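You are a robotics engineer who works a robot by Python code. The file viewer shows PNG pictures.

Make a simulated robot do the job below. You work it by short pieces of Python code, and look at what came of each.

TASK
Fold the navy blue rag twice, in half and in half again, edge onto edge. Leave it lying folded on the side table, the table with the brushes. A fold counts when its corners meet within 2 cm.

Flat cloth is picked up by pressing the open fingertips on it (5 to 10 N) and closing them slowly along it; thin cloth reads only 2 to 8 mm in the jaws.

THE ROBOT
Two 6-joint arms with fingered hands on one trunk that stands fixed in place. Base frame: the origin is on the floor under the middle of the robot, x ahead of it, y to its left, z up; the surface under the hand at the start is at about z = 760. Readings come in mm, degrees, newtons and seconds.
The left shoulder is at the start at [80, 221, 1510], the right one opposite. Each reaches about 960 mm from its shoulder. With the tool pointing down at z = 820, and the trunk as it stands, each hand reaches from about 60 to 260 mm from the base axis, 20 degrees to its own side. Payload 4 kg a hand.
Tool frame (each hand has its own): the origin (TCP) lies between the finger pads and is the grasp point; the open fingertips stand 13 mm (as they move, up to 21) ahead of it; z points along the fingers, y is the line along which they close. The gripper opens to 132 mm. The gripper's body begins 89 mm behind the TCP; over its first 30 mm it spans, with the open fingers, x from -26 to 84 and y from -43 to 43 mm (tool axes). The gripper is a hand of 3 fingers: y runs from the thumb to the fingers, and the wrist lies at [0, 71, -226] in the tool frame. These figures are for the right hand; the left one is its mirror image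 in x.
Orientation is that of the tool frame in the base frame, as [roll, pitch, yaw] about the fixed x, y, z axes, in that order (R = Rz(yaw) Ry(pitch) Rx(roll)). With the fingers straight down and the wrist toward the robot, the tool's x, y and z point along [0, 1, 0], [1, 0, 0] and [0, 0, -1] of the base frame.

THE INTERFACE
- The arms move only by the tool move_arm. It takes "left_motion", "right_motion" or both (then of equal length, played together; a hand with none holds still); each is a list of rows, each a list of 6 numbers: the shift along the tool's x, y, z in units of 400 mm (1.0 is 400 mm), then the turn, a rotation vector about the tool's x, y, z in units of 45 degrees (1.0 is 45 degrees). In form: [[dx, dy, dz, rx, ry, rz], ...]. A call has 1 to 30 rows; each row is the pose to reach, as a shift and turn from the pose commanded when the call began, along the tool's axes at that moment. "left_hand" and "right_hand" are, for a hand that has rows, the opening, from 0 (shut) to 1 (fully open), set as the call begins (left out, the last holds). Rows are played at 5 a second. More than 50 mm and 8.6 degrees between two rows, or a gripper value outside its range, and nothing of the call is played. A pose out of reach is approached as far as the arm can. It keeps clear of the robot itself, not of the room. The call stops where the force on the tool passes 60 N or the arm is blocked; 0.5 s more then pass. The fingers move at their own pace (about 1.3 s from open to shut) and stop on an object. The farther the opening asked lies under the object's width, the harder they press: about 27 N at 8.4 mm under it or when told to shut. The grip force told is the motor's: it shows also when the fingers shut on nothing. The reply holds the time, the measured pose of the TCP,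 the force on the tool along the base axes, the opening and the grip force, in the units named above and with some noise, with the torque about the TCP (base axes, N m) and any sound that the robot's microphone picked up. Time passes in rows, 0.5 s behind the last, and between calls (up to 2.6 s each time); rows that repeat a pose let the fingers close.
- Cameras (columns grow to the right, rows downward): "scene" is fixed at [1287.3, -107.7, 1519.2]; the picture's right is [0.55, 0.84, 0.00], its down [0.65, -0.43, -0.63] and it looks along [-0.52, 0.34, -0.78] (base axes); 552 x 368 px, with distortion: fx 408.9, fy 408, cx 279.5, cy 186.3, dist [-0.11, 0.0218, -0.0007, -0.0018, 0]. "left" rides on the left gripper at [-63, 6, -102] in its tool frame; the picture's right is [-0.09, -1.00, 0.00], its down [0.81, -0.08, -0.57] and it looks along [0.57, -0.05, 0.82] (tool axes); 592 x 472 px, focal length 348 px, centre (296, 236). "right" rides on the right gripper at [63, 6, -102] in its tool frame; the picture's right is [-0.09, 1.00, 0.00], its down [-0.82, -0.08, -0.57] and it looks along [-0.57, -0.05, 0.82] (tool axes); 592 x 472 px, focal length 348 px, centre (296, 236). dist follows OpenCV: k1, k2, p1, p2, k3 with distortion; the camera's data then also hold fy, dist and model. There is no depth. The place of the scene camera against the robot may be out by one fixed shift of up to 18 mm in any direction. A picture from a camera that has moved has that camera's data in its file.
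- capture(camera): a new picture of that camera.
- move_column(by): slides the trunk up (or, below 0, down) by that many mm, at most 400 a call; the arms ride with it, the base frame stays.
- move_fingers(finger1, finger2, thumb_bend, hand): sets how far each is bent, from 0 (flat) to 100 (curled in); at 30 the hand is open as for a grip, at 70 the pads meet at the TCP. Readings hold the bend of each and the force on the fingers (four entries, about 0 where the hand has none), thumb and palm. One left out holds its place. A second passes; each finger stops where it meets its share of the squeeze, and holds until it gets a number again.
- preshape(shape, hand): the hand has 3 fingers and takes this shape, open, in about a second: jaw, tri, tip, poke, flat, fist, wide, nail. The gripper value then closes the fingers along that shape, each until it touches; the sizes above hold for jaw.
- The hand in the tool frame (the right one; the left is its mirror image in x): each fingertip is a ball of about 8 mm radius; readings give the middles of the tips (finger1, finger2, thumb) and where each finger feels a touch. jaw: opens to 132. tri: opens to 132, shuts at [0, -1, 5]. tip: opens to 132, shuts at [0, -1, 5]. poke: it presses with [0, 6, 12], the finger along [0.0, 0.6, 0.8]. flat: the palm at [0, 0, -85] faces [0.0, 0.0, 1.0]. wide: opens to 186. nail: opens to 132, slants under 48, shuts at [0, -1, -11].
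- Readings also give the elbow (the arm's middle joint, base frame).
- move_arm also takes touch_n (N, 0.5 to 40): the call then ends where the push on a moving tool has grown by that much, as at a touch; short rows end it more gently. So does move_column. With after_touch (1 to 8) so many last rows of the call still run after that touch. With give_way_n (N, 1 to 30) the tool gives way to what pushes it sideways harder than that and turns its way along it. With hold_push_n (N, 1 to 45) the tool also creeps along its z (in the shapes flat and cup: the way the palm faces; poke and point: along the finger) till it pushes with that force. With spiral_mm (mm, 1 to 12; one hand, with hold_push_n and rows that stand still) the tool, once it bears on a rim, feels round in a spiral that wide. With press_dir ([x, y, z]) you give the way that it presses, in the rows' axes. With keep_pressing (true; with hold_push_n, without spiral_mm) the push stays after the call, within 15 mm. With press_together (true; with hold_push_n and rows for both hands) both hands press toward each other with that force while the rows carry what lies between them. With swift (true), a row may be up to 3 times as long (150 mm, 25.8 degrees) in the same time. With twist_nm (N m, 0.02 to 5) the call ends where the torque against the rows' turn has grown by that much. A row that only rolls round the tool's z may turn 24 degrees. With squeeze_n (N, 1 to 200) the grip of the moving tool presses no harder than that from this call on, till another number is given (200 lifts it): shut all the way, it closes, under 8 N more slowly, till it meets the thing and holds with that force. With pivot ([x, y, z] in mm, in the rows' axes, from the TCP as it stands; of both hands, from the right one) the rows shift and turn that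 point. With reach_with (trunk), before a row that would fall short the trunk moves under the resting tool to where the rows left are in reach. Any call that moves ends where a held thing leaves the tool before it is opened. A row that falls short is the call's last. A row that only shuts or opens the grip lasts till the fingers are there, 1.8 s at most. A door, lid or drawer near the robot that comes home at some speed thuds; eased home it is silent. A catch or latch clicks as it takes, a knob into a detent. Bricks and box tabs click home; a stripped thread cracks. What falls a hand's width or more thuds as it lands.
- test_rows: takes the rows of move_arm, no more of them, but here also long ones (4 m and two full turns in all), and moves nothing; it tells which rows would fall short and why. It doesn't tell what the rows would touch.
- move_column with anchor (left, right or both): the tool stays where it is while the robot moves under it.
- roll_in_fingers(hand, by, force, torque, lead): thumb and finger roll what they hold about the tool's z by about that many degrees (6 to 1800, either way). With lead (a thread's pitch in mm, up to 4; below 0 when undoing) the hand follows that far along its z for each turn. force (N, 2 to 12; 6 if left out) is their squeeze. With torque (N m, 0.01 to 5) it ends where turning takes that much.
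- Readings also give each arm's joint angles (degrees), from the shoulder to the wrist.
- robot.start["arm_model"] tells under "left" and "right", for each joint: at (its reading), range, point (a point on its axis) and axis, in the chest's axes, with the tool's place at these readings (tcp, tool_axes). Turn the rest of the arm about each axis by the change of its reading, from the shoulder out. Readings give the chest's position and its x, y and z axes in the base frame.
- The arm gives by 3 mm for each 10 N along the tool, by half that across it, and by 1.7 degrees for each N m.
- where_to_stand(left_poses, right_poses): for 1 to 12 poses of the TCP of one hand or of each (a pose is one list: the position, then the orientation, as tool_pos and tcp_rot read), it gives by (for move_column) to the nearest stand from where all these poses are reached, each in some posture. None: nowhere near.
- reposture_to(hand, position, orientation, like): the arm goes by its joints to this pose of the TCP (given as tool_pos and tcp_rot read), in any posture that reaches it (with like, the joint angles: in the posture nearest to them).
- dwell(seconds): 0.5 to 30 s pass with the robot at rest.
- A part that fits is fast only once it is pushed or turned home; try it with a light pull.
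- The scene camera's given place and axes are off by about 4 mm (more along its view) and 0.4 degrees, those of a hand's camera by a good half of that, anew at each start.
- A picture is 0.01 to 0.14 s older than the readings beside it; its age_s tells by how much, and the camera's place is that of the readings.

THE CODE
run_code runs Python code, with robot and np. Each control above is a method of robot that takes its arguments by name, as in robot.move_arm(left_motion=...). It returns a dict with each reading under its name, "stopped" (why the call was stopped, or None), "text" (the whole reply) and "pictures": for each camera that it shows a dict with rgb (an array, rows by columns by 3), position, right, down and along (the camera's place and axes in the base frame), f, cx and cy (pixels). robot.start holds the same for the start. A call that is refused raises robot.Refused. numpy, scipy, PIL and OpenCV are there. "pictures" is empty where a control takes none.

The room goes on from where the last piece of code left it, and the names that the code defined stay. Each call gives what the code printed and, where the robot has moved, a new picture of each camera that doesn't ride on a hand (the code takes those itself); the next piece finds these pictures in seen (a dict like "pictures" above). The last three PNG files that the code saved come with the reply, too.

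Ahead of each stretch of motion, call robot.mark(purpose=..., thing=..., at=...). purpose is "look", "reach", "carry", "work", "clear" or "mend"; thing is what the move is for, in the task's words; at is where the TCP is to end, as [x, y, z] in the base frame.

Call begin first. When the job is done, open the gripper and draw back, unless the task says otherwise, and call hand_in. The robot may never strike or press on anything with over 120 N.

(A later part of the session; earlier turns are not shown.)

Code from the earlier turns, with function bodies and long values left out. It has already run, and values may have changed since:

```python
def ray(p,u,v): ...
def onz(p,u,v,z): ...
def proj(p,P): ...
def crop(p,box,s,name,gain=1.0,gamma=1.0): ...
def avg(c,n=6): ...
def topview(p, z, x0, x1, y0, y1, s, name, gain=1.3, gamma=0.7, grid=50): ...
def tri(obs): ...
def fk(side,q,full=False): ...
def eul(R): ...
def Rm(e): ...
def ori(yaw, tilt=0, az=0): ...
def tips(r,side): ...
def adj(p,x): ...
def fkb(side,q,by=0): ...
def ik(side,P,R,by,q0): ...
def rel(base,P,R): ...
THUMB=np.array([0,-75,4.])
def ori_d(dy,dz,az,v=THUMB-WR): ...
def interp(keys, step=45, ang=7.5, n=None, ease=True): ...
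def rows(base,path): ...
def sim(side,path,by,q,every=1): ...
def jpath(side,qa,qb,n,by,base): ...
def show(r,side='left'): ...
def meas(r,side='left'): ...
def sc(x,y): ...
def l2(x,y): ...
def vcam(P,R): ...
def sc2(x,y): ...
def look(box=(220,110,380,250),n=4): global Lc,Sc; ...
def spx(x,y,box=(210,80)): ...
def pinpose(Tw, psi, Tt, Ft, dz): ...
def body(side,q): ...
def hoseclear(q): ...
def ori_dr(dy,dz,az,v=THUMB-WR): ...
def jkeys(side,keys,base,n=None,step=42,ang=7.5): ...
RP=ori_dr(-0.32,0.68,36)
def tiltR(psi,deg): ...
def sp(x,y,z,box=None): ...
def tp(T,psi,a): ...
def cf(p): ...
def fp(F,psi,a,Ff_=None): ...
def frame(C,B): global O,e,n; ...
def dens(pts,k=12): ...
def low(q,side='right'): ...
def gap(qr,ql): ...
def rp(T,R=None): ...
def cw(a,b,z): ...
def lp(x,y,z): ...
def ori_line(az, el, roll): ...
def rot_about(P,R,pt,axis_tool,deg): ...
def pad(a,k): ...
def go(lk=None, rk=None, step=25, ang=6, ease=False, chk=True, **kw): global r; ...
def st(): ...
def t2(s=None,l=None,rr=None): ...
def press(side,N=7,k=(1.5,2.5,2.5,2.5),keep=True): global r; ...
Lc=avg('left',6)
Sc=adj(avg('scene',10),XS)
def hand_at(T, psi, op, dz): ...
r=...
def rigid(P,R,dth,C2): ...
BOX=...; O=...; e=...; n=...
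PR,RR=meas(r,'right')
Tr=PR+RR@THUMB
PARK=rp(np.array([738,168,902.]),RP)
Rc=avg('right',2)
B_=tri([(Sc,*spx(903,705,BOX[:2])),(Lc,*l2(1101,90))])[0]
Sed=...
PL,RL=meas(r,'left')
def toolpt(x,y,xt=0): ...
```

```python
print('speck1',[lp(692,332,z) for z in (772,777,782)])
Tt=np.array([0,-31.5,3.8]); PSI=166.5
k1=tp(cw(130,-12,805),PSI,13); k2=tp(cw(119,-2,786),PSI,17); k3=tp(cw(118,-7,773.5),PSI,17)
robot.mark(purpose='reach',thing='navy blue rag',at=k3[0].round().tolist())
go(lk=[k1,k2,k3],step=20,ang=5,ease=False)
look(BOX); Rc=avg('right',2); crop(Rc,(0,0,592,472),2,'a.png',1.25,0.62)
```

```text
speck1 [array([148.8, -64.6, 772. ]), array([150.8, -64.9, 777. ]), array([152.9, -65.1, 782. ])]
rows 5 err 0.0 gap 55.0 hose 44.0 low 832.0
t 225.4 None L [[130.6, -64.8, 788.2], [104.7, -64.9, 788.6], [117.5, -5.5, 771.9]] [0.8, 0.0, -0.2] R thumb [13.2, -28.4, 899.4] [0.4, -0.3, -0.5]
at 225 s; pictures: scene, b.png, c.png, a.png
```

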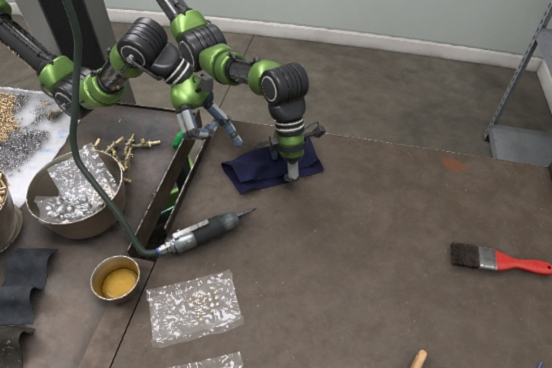

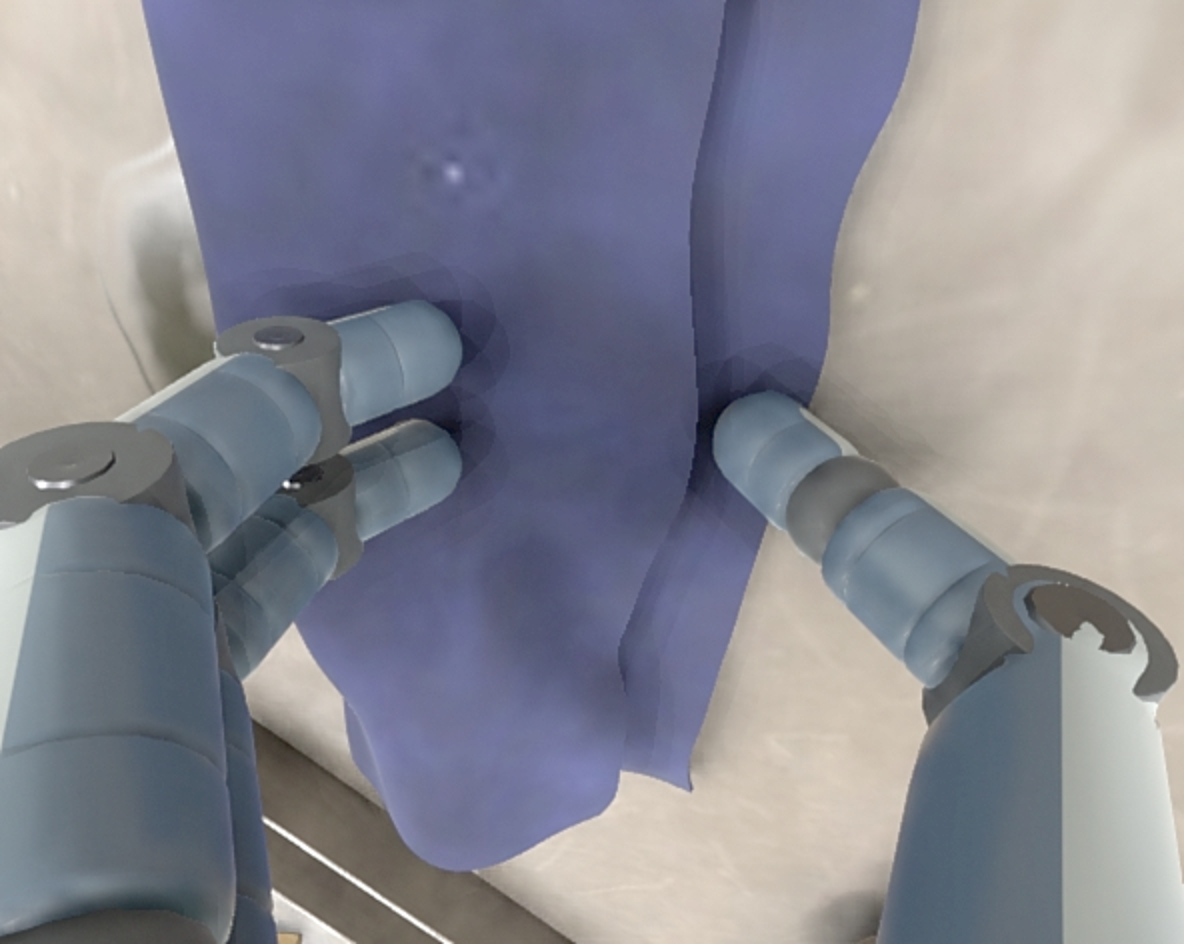

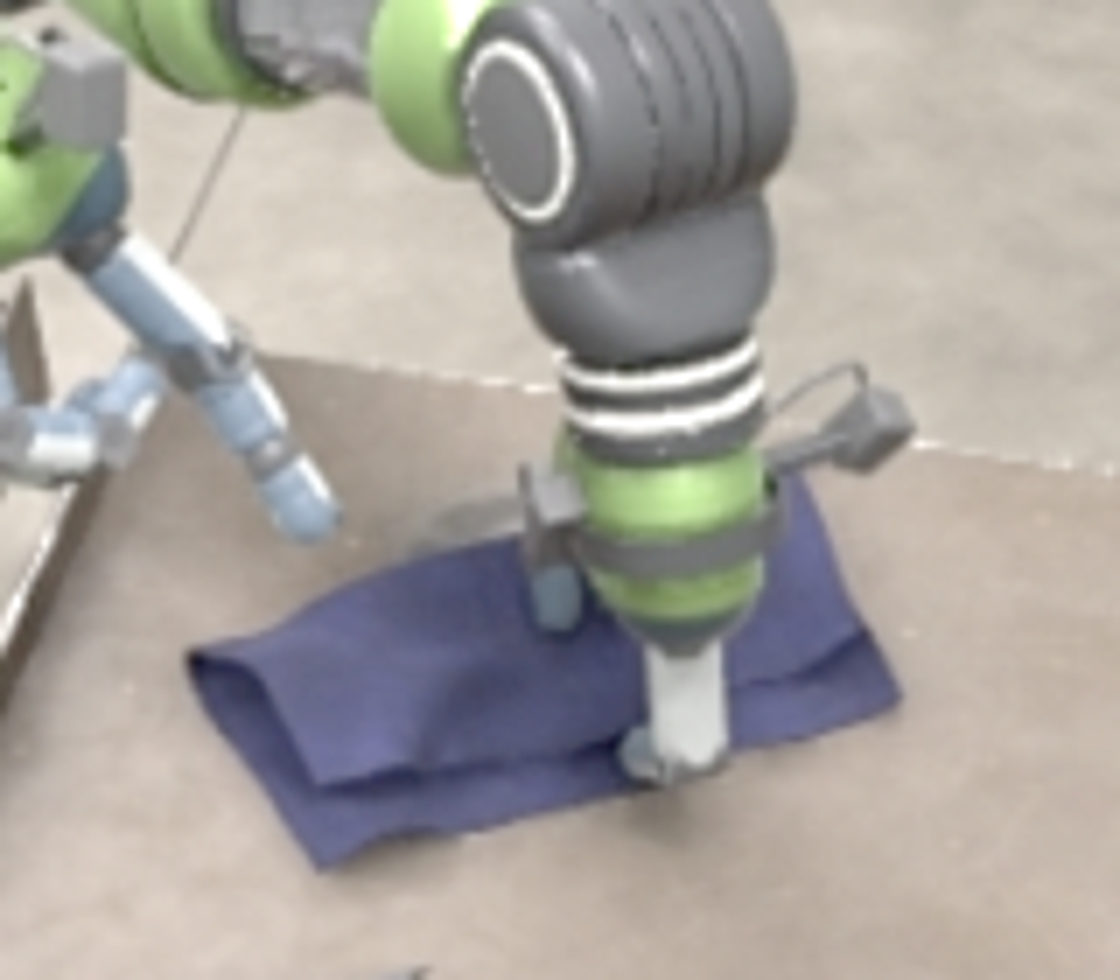

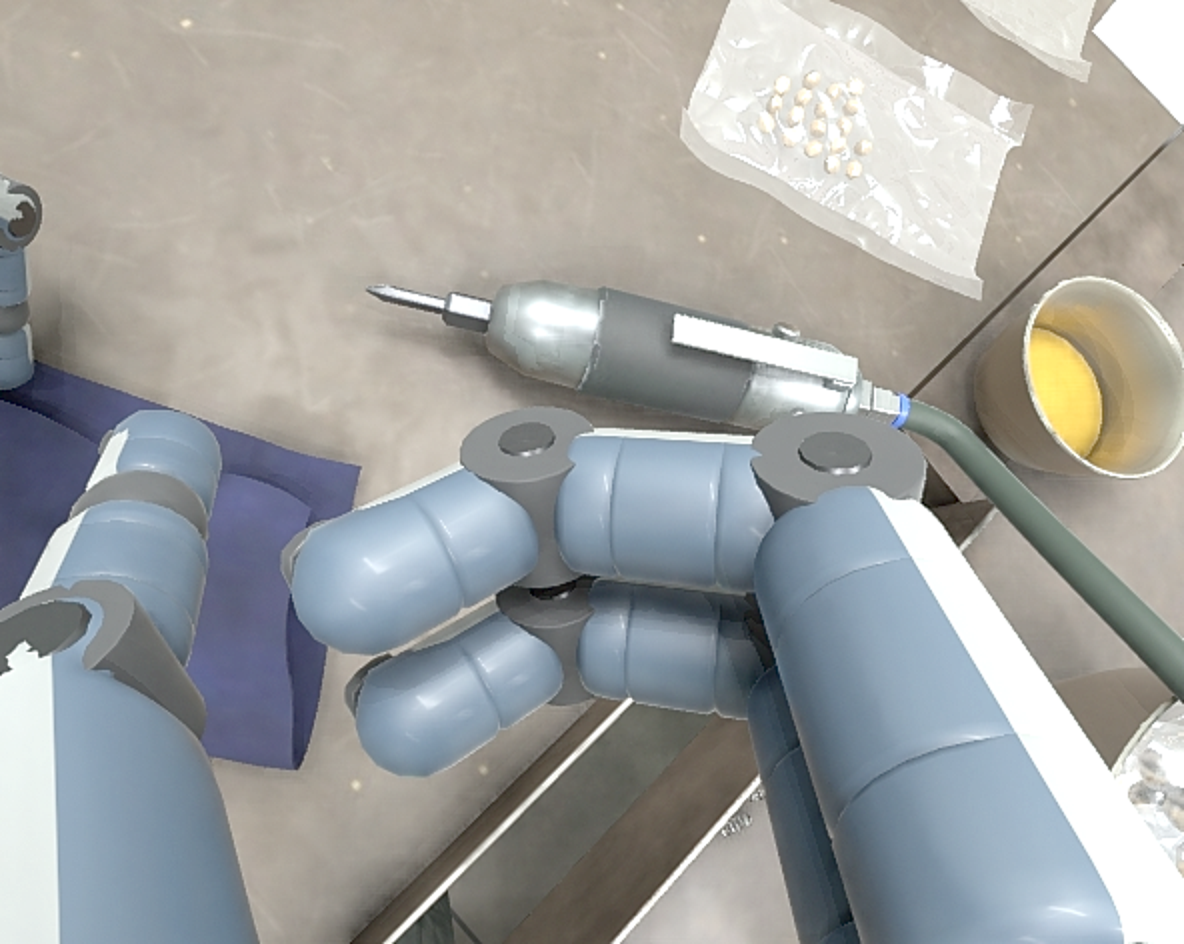

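```python
look(BOX)
st()
```

```text
t 225.4 None L [[130.6, -64.8, 788.2], [104.7, -64.9, 788.6], [117.5, -5.5, 771.9]] [0.8, 0.0, -0.2] R thumb [13.2, -28.4, 899.4] [0.4, -0.3, -0.5]
at 225 s; pictures: b.png, c.png
```

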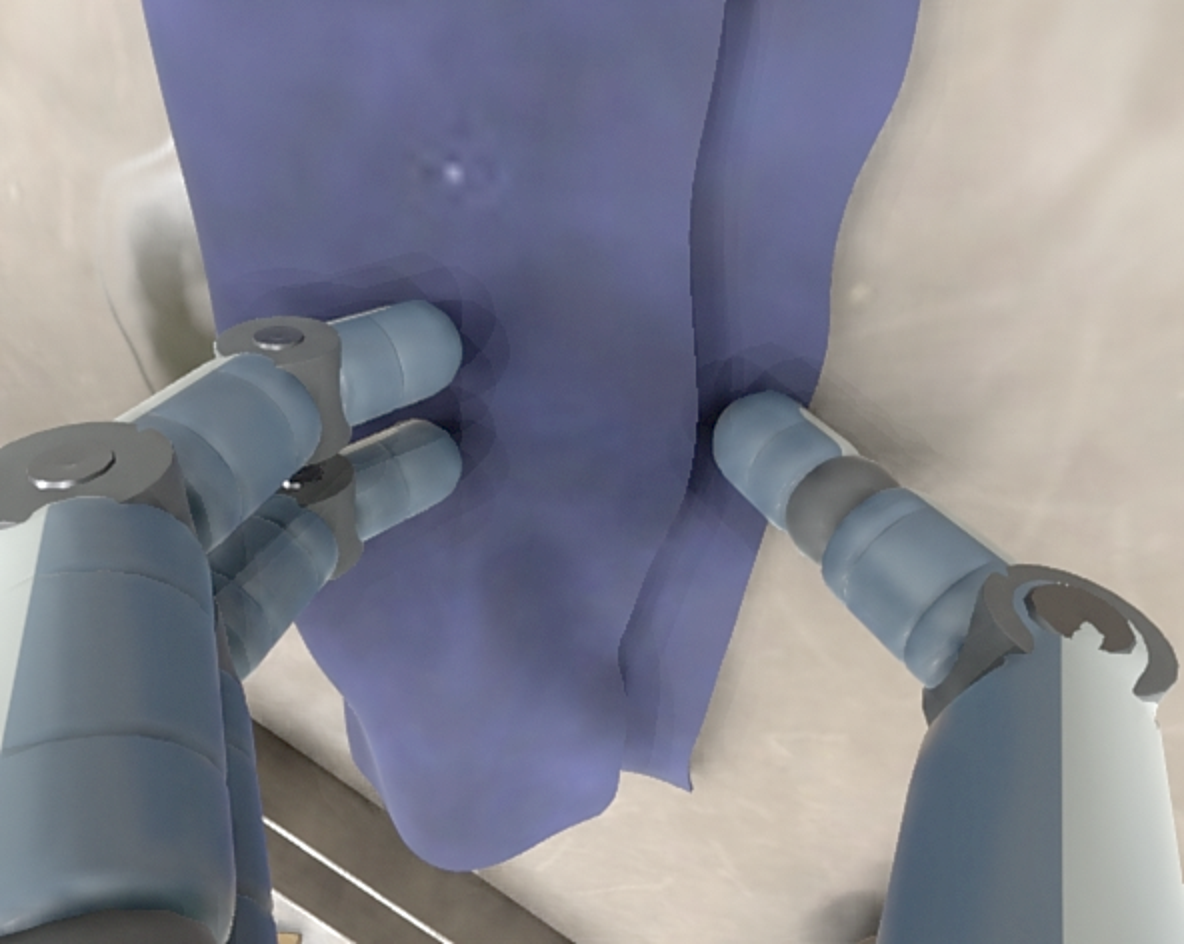

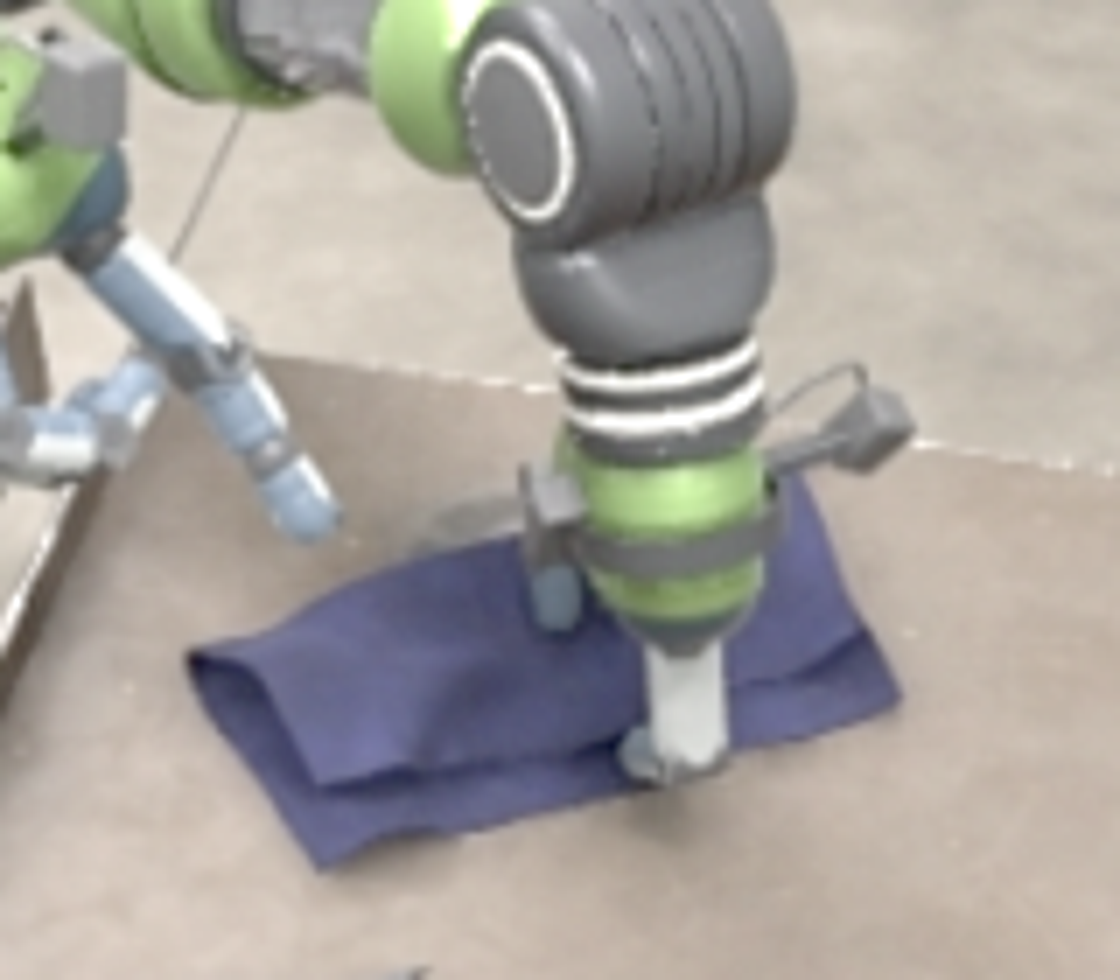

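```python
robot.mark(purpose="mend",thing="navy blue rag",at=[float(v) for v in tp(cw(117.5,-18,772.2),PSI,17)[0]])
go(lk=[tp(cw(117.5,-18,772.2),PSI,17)],step=4)
look(BOX)
```

```text
rows 4 err 0.0 gap 54.0 hose 45.0 low 832.0
t 226.5 None L [[130.7, -76.5, 790.3], [104.8, -76.6, 790.7], [118.0, -17.6, 772.0]] [0.0, -0.2, 0.4] R thumb [13.3, -28.5, 899.5] [0.2, 0.8, 0.4]
at 227 s; pictures: scene, b.png, c.png
```

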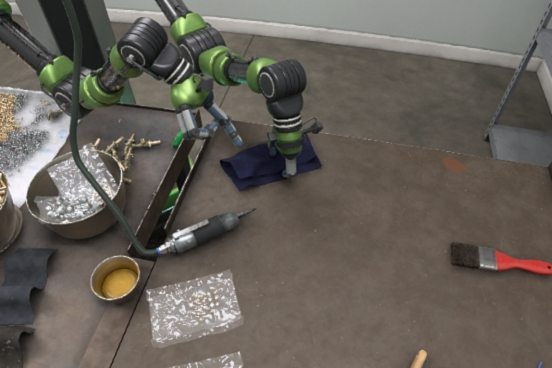

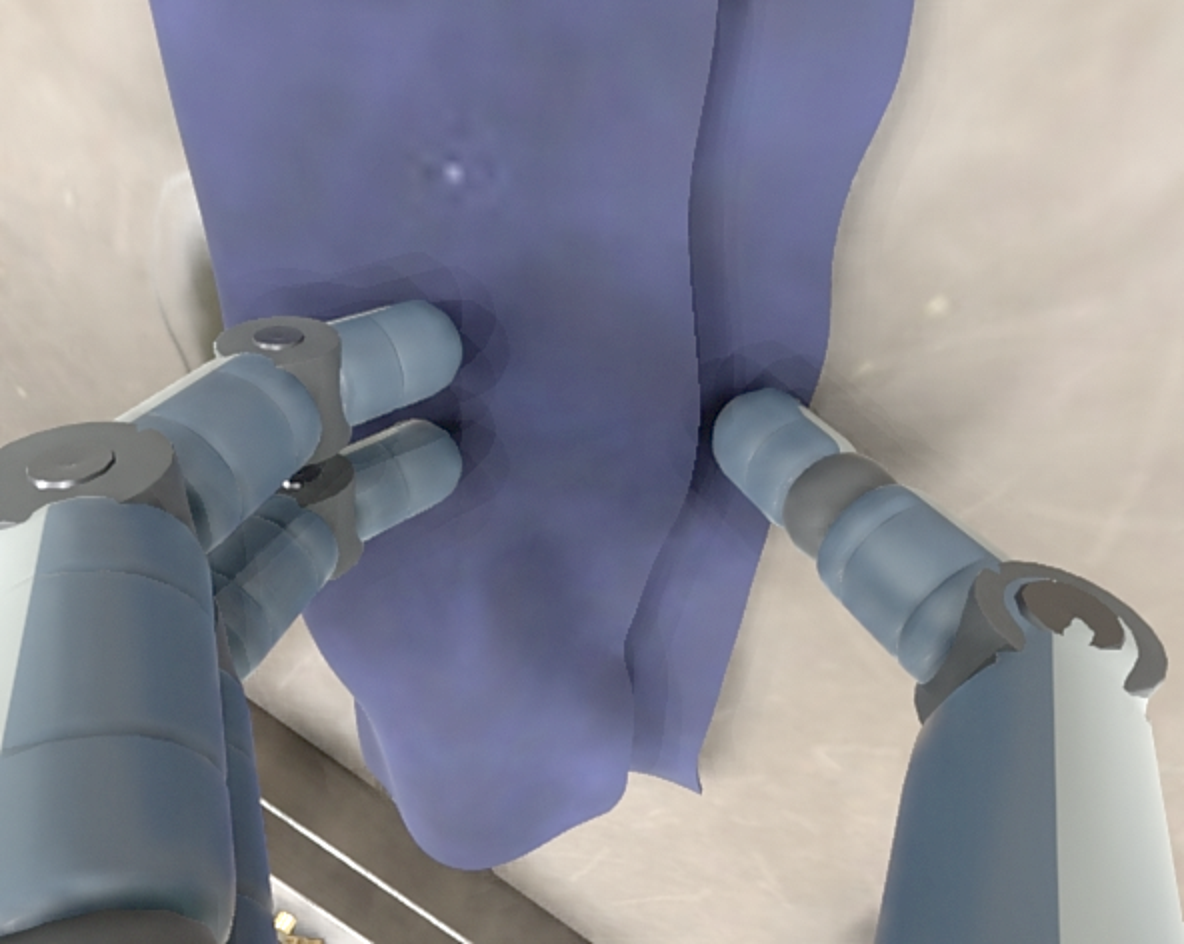

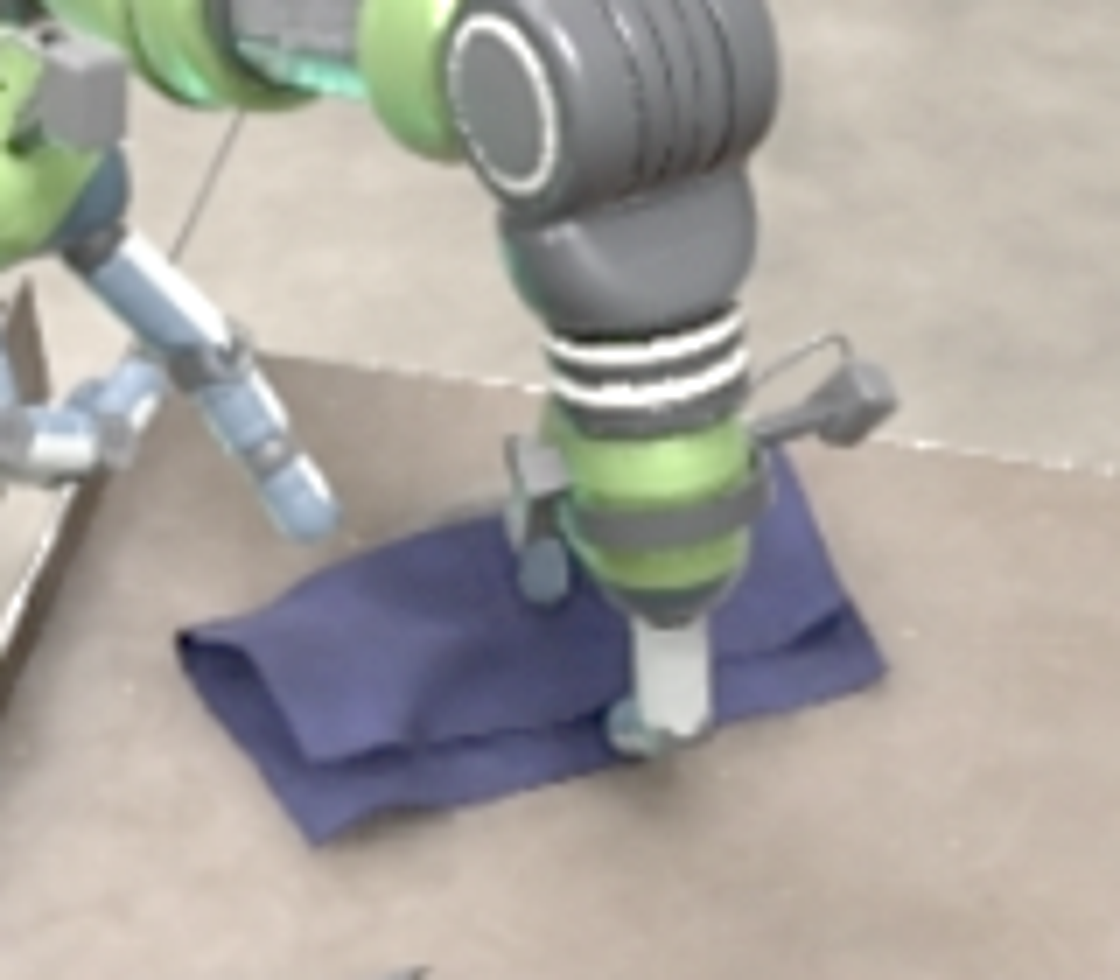

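```python
O=O-12*n[:2] if len(O)==2 else O-12*n
print(O,cf(tips(r,'left')[2]))
robot.mark(purpose="mend",thing="navy blue rag",at=[float(v) for v in tp(cw(118,-14,774.5),PSI,16)[0]])
go(lk=[tp(cw(118,-5.6,774.7),PSI,16),tp(cw(118,-14,774.5),PSI,16)],step=3)
look(BOX)
```

```text
[749.63295654 152.70715101 763.        ] [118.   -5.6 772. ]
rows 4 err 0.0 gap 53.0 hose 45.0 low 832.0
t 227.7 None L [[130.2, -74.7, 790.7], [104.3, -74.9, 791.0], [117.4, -15.4, 773.6]] [-1.1, 0.3, -0.6] R thumb [13.3, -16.4, 899.4] [0.1, -0.3, 1.0]
at 228 s; pictures: scene, b.png, c.png
```

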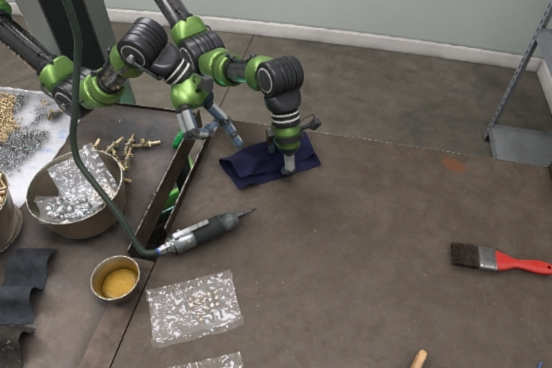

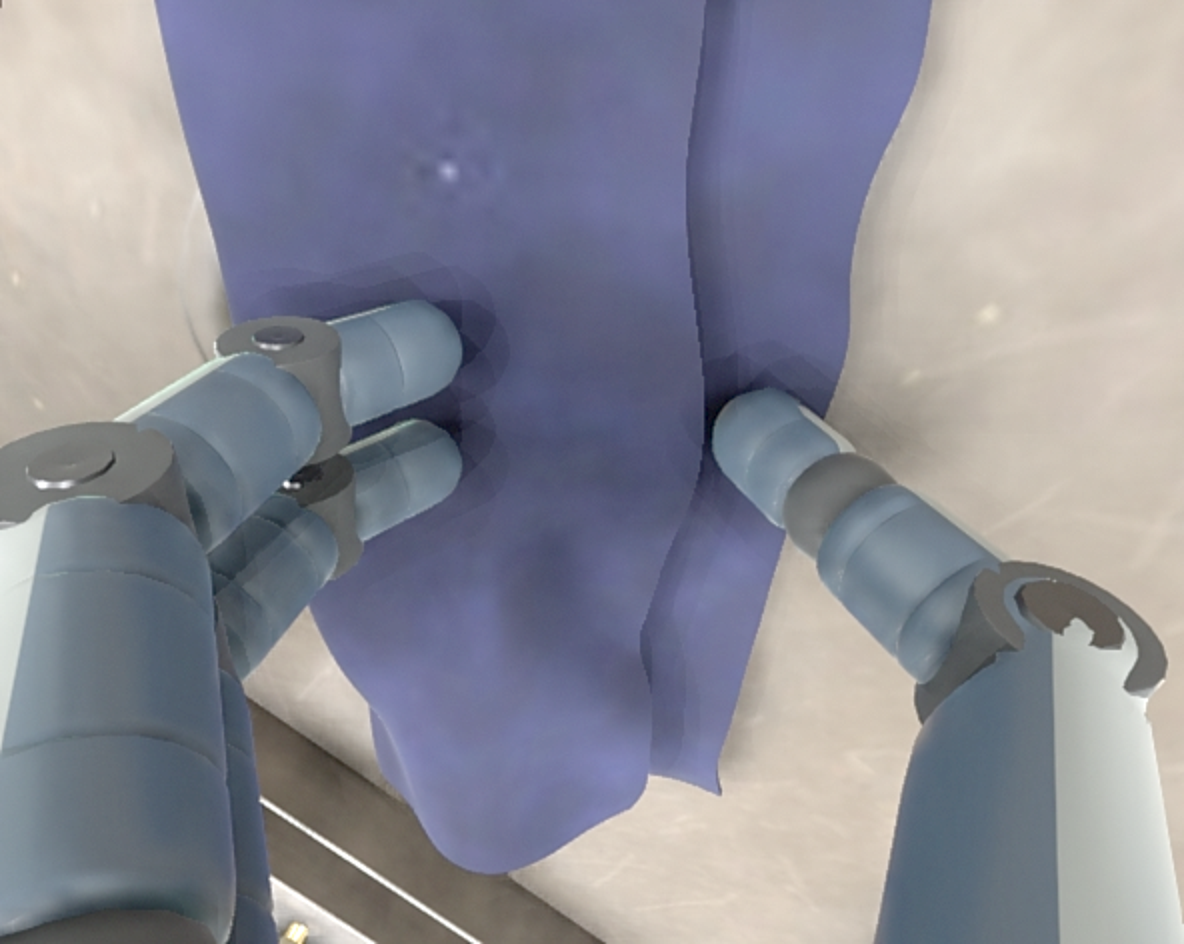

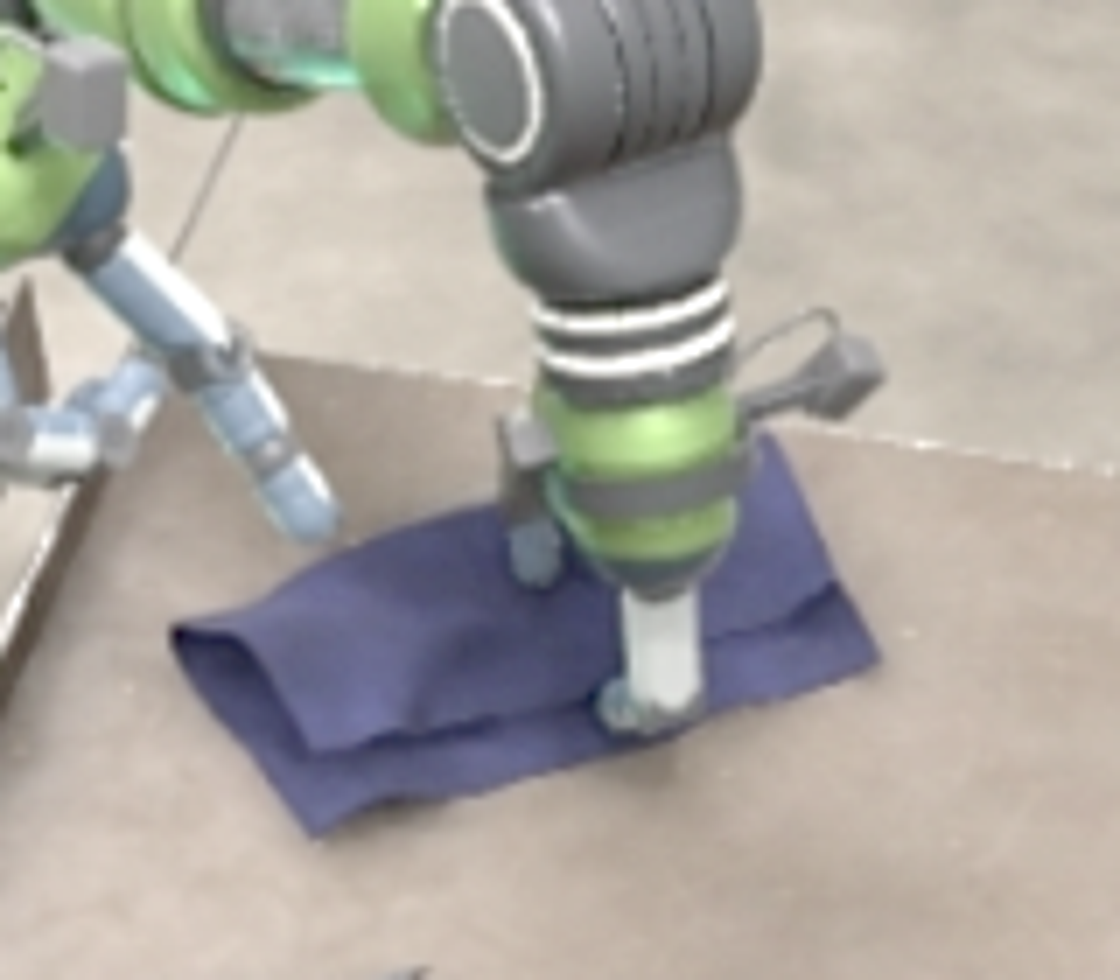

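```python
robot.mark(purpose="mend",thing="navy blue rag",at=[float(v) for v in cw(117.5,-34,780)])
hs=[24.5,21.9,19.3,16.7,14.1,11.5,9,9,9]; tl=[12,8,4,2,2,2,2,2,2]; nn=[-20.5,-21.5,-22.5,-23,-23.5,-24,-24.5,-24.5,-24.5]
path=[]
for h,a,y in zip(hs,tl,nn):
    R=tiltR(PSI,a); path.append((cw(117.5,y,775.3)-R@np.array([0,-h,4.0]),R))
r=robot.move_arm(left_motion=rows(meas(r,'left'),path),left_hand=0,squeeze_n=7)
st(); print(r['left_grip_width'],r['left_finger forces'])
look(BOX)
```

```text
t 230.1 None L [[128.0, -38.8, 772.2], [105.0, -38.8, 772.1], [116.6, -21.9, 772.8]] [-0.9, 0.7, 2.3] R thumb [13.2, -16.6, 899.4] [-0.3, 0.2, -0.6]
0.0 [0.0, 0.0, 0.1, 0.0, 0.0, 0.0]
at 231 s; pictures: scene, b.png, c.png
```

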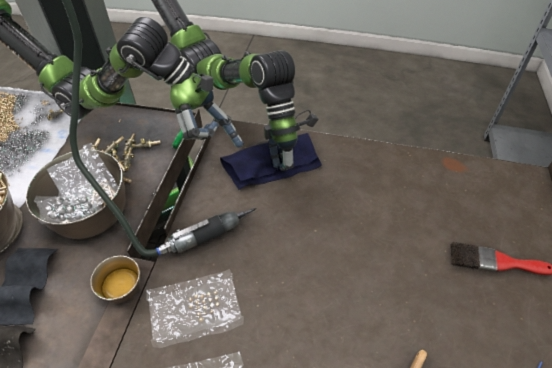

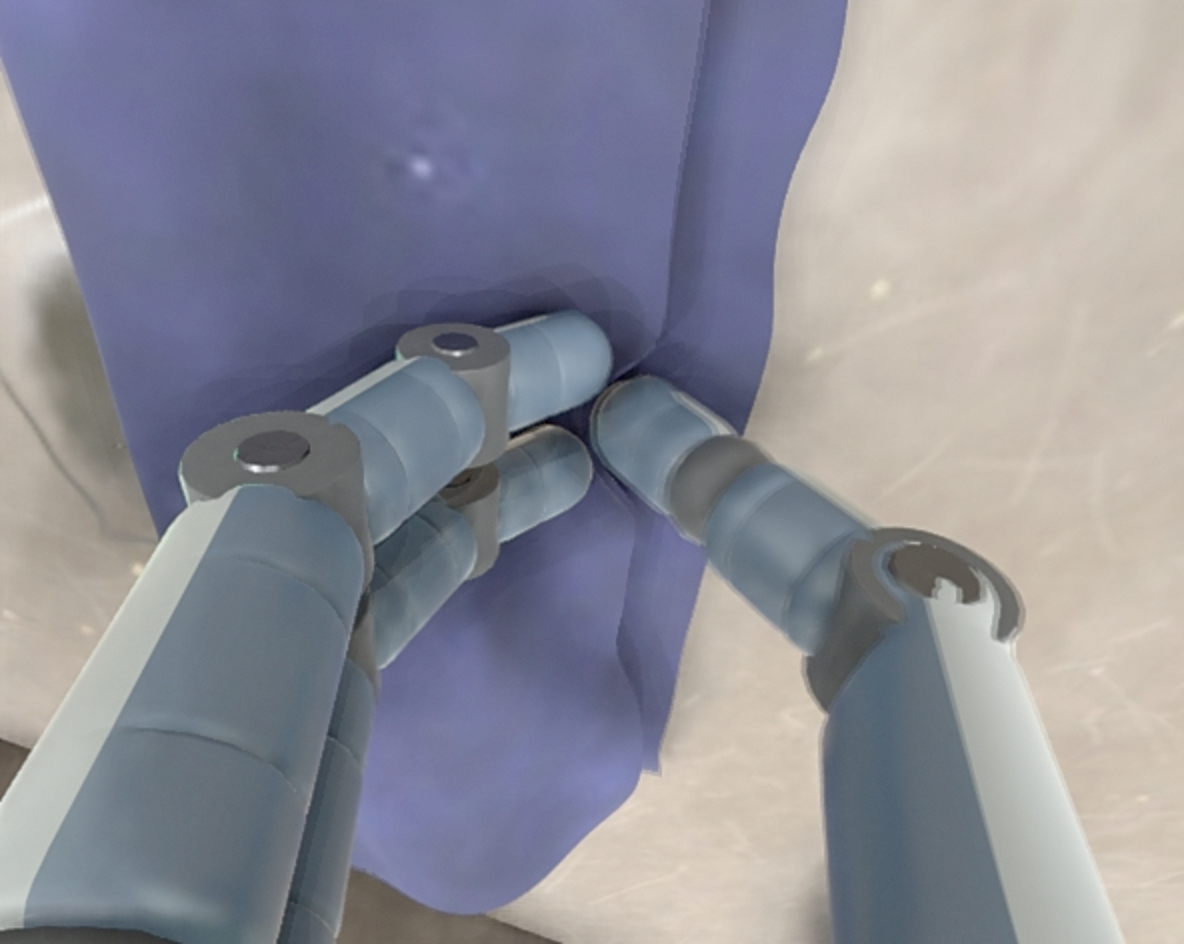

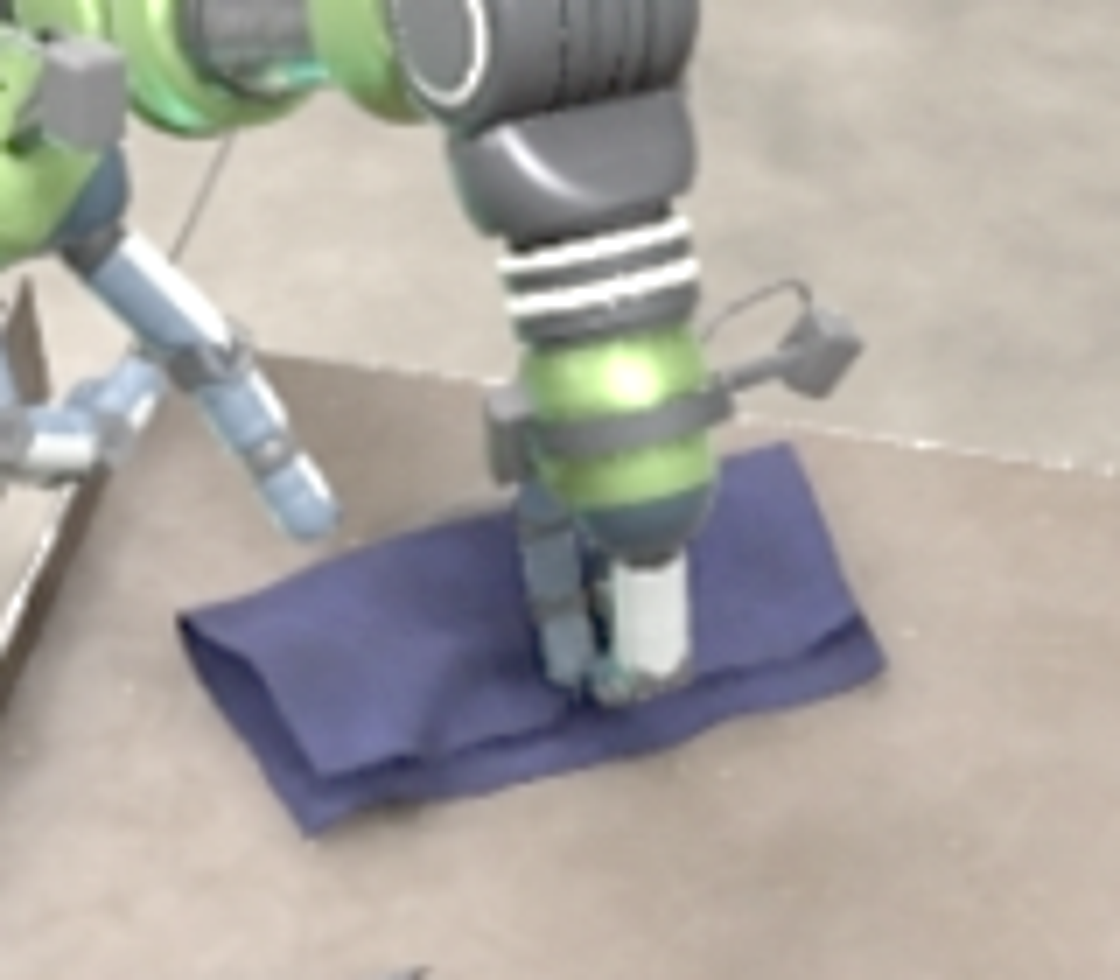

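```python
crop(Lc,(240,130,400,290),6,'a.png',1.4,0.62)
Rc=avg('right',2); crop(Rc,(0,0,592,472),2,'b.png',1.25,0.62)
show(r)
```

```text
t 230.1 stopped None
  tool_pos [744.8, 274.2, 779.1]
  tcp_rot [177.9, 0.1, -103.3]
  contact_force [-0.9, 0.7, 2.3]
  grip_width 0.0
  finger_force 7.4
  finger forces [0.0, 0.0, 0.1, 0.0, 0.0, 0.0]
  fingertips [[-11.0, 5.4, 7.1], [12.0, 5.5, 7.2], [0.4, -11.4, 5.9]]
  joint angles [6.4, 44.6, 0.0, 75.9, 12.0, -84.2, 162.8]
  elbow [366.1, 252.8, 869.3]
  tips [[741.8, 286.2, 772.2], [736.4, 263.9, 772.1], [755.6, 271.3, 772.8]] chest [3.9, 1.5, 1110.4]
["left joints allow a turn about the tool's z of: [100.0, -10.0]"]
at 231 s; pictures: a.png, b.png
```

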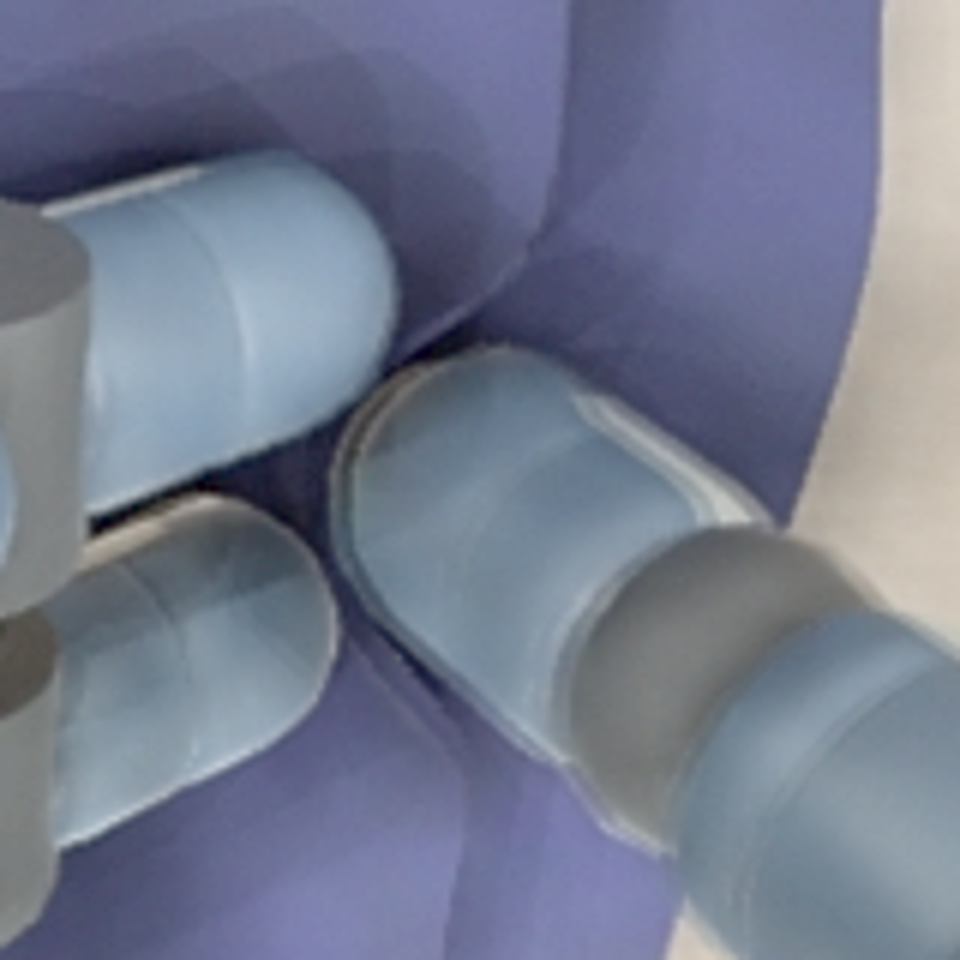

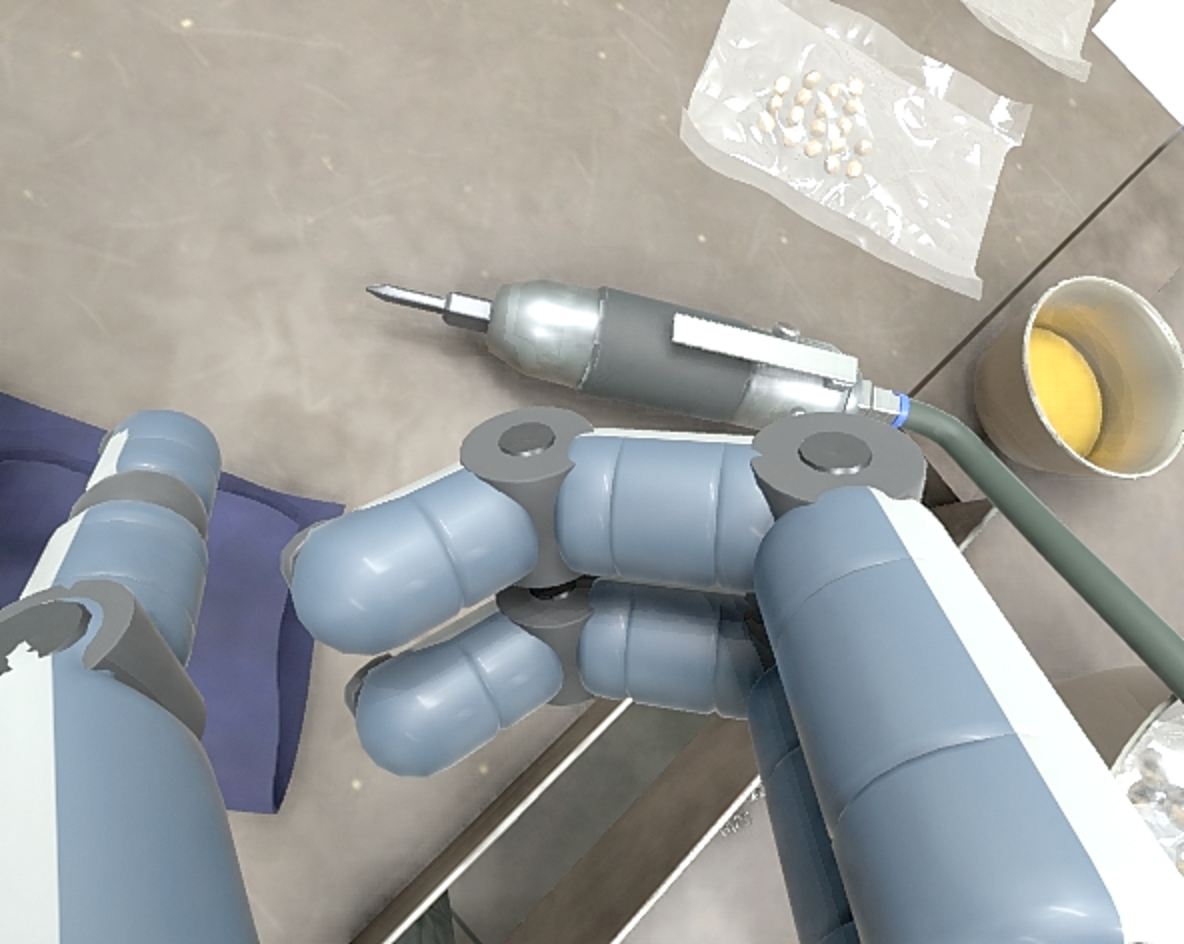

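```python
P,R=meas(r,'left')
robot.mark(purpose="mend",thing="navy blue rag",at=[float(v) for v in P+[0,0,13]])
path=[(P,R),(P,R),(P+[0,0,3],R),(P+[0,0,8],R),(P+[0,0,13],R)]
r=robot.move_arm(left_motion=rows((P,R),path),left_hand=0,squeeze_n=25)
st(); print(r['left_grip_width'],r['left_finger forces'])
look(BOX)
```

```text
t 232.1 None L [[131.1, -35.6, 787.3], [106.5, -37.6, 786.7], [118.3, -28.4, 788.4]] [0.3, 0.2, -0.3] R thumb [13.3, -16.4, 899.5] [0.1, 0.1, -0.2]
0.0 [0.0, 0.0, 0.0, 0.1, 0.1, 0.1]
at 232 s; pictures: scene, b.png, c.png
```

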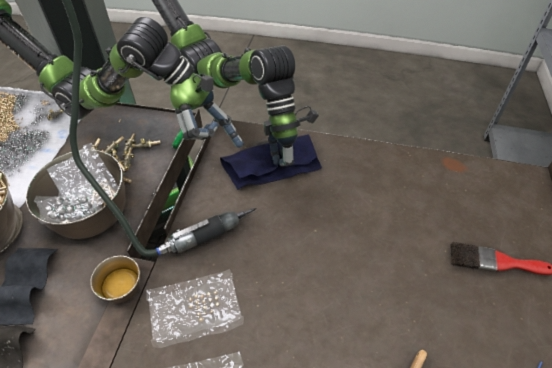

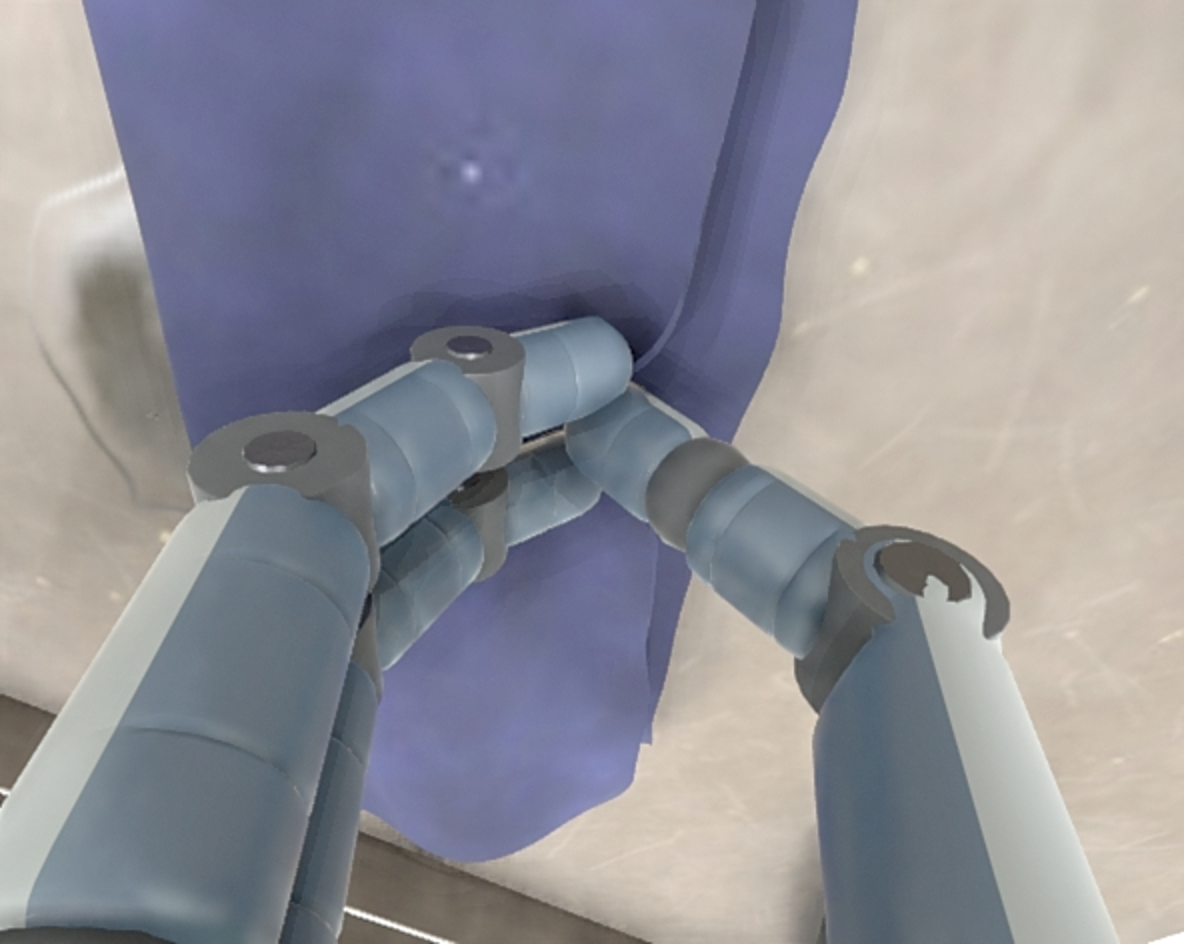

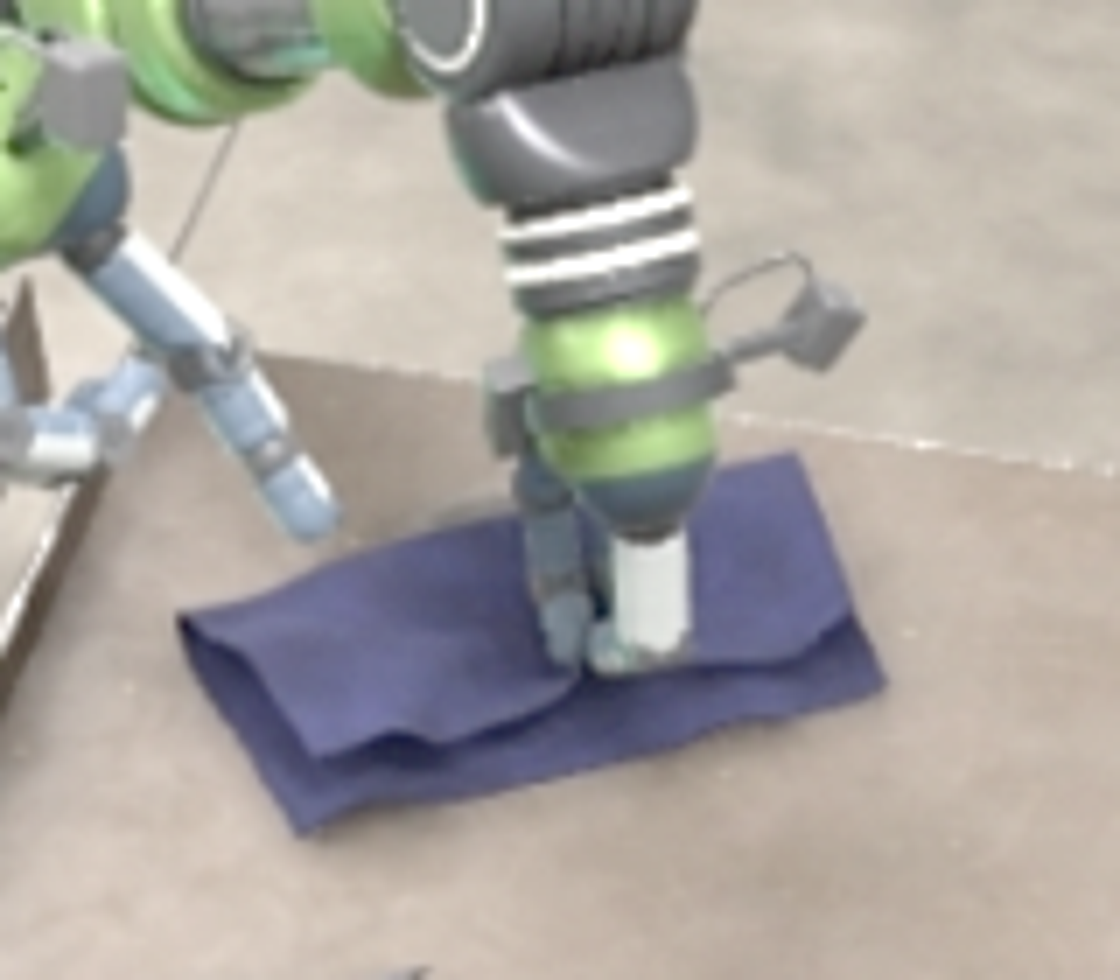

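```python
print('C',cf(sp(302,835,764)),'B',cf(sp(887,685,764)),'NL',cf(sp(795,455,768)),'NR',cf(sp(178,615,768)))
P,R=meas(r,'left'); print(cf(P))
keys=[(cw(117.5,-36,812),R),(cw(117.5,-56,840),R)]
robot.mark(purpose="mend",thing="navy blue rag",at=[float(v) for v in keys[-1][0]])
go(lk=keys,step=12,ease=True)
look(BOX)
```

```text
C [ -1.5  -4.5 764. ] B [211.5  -1.1 764. ] NL [ 223.4 -116.3  768. ] NR [ -16.  -113.4  768. ]
[118.4 -33.3 792.1]
rows 7 err 0.0 gap 52.0 hose 45.0 low 832.0
t 234.0 None L [[128.8, -57.4, 833.7], [104.2, -59.4, 833.2], [116.1, -50.2, 834.8]] [-0.1, 0.0, -0.6] R thumb [13.3, -16.4, 899.4] [0.8, -0.6, -0.6]
at 234 s; pictures: scene, b.png, c.png
```

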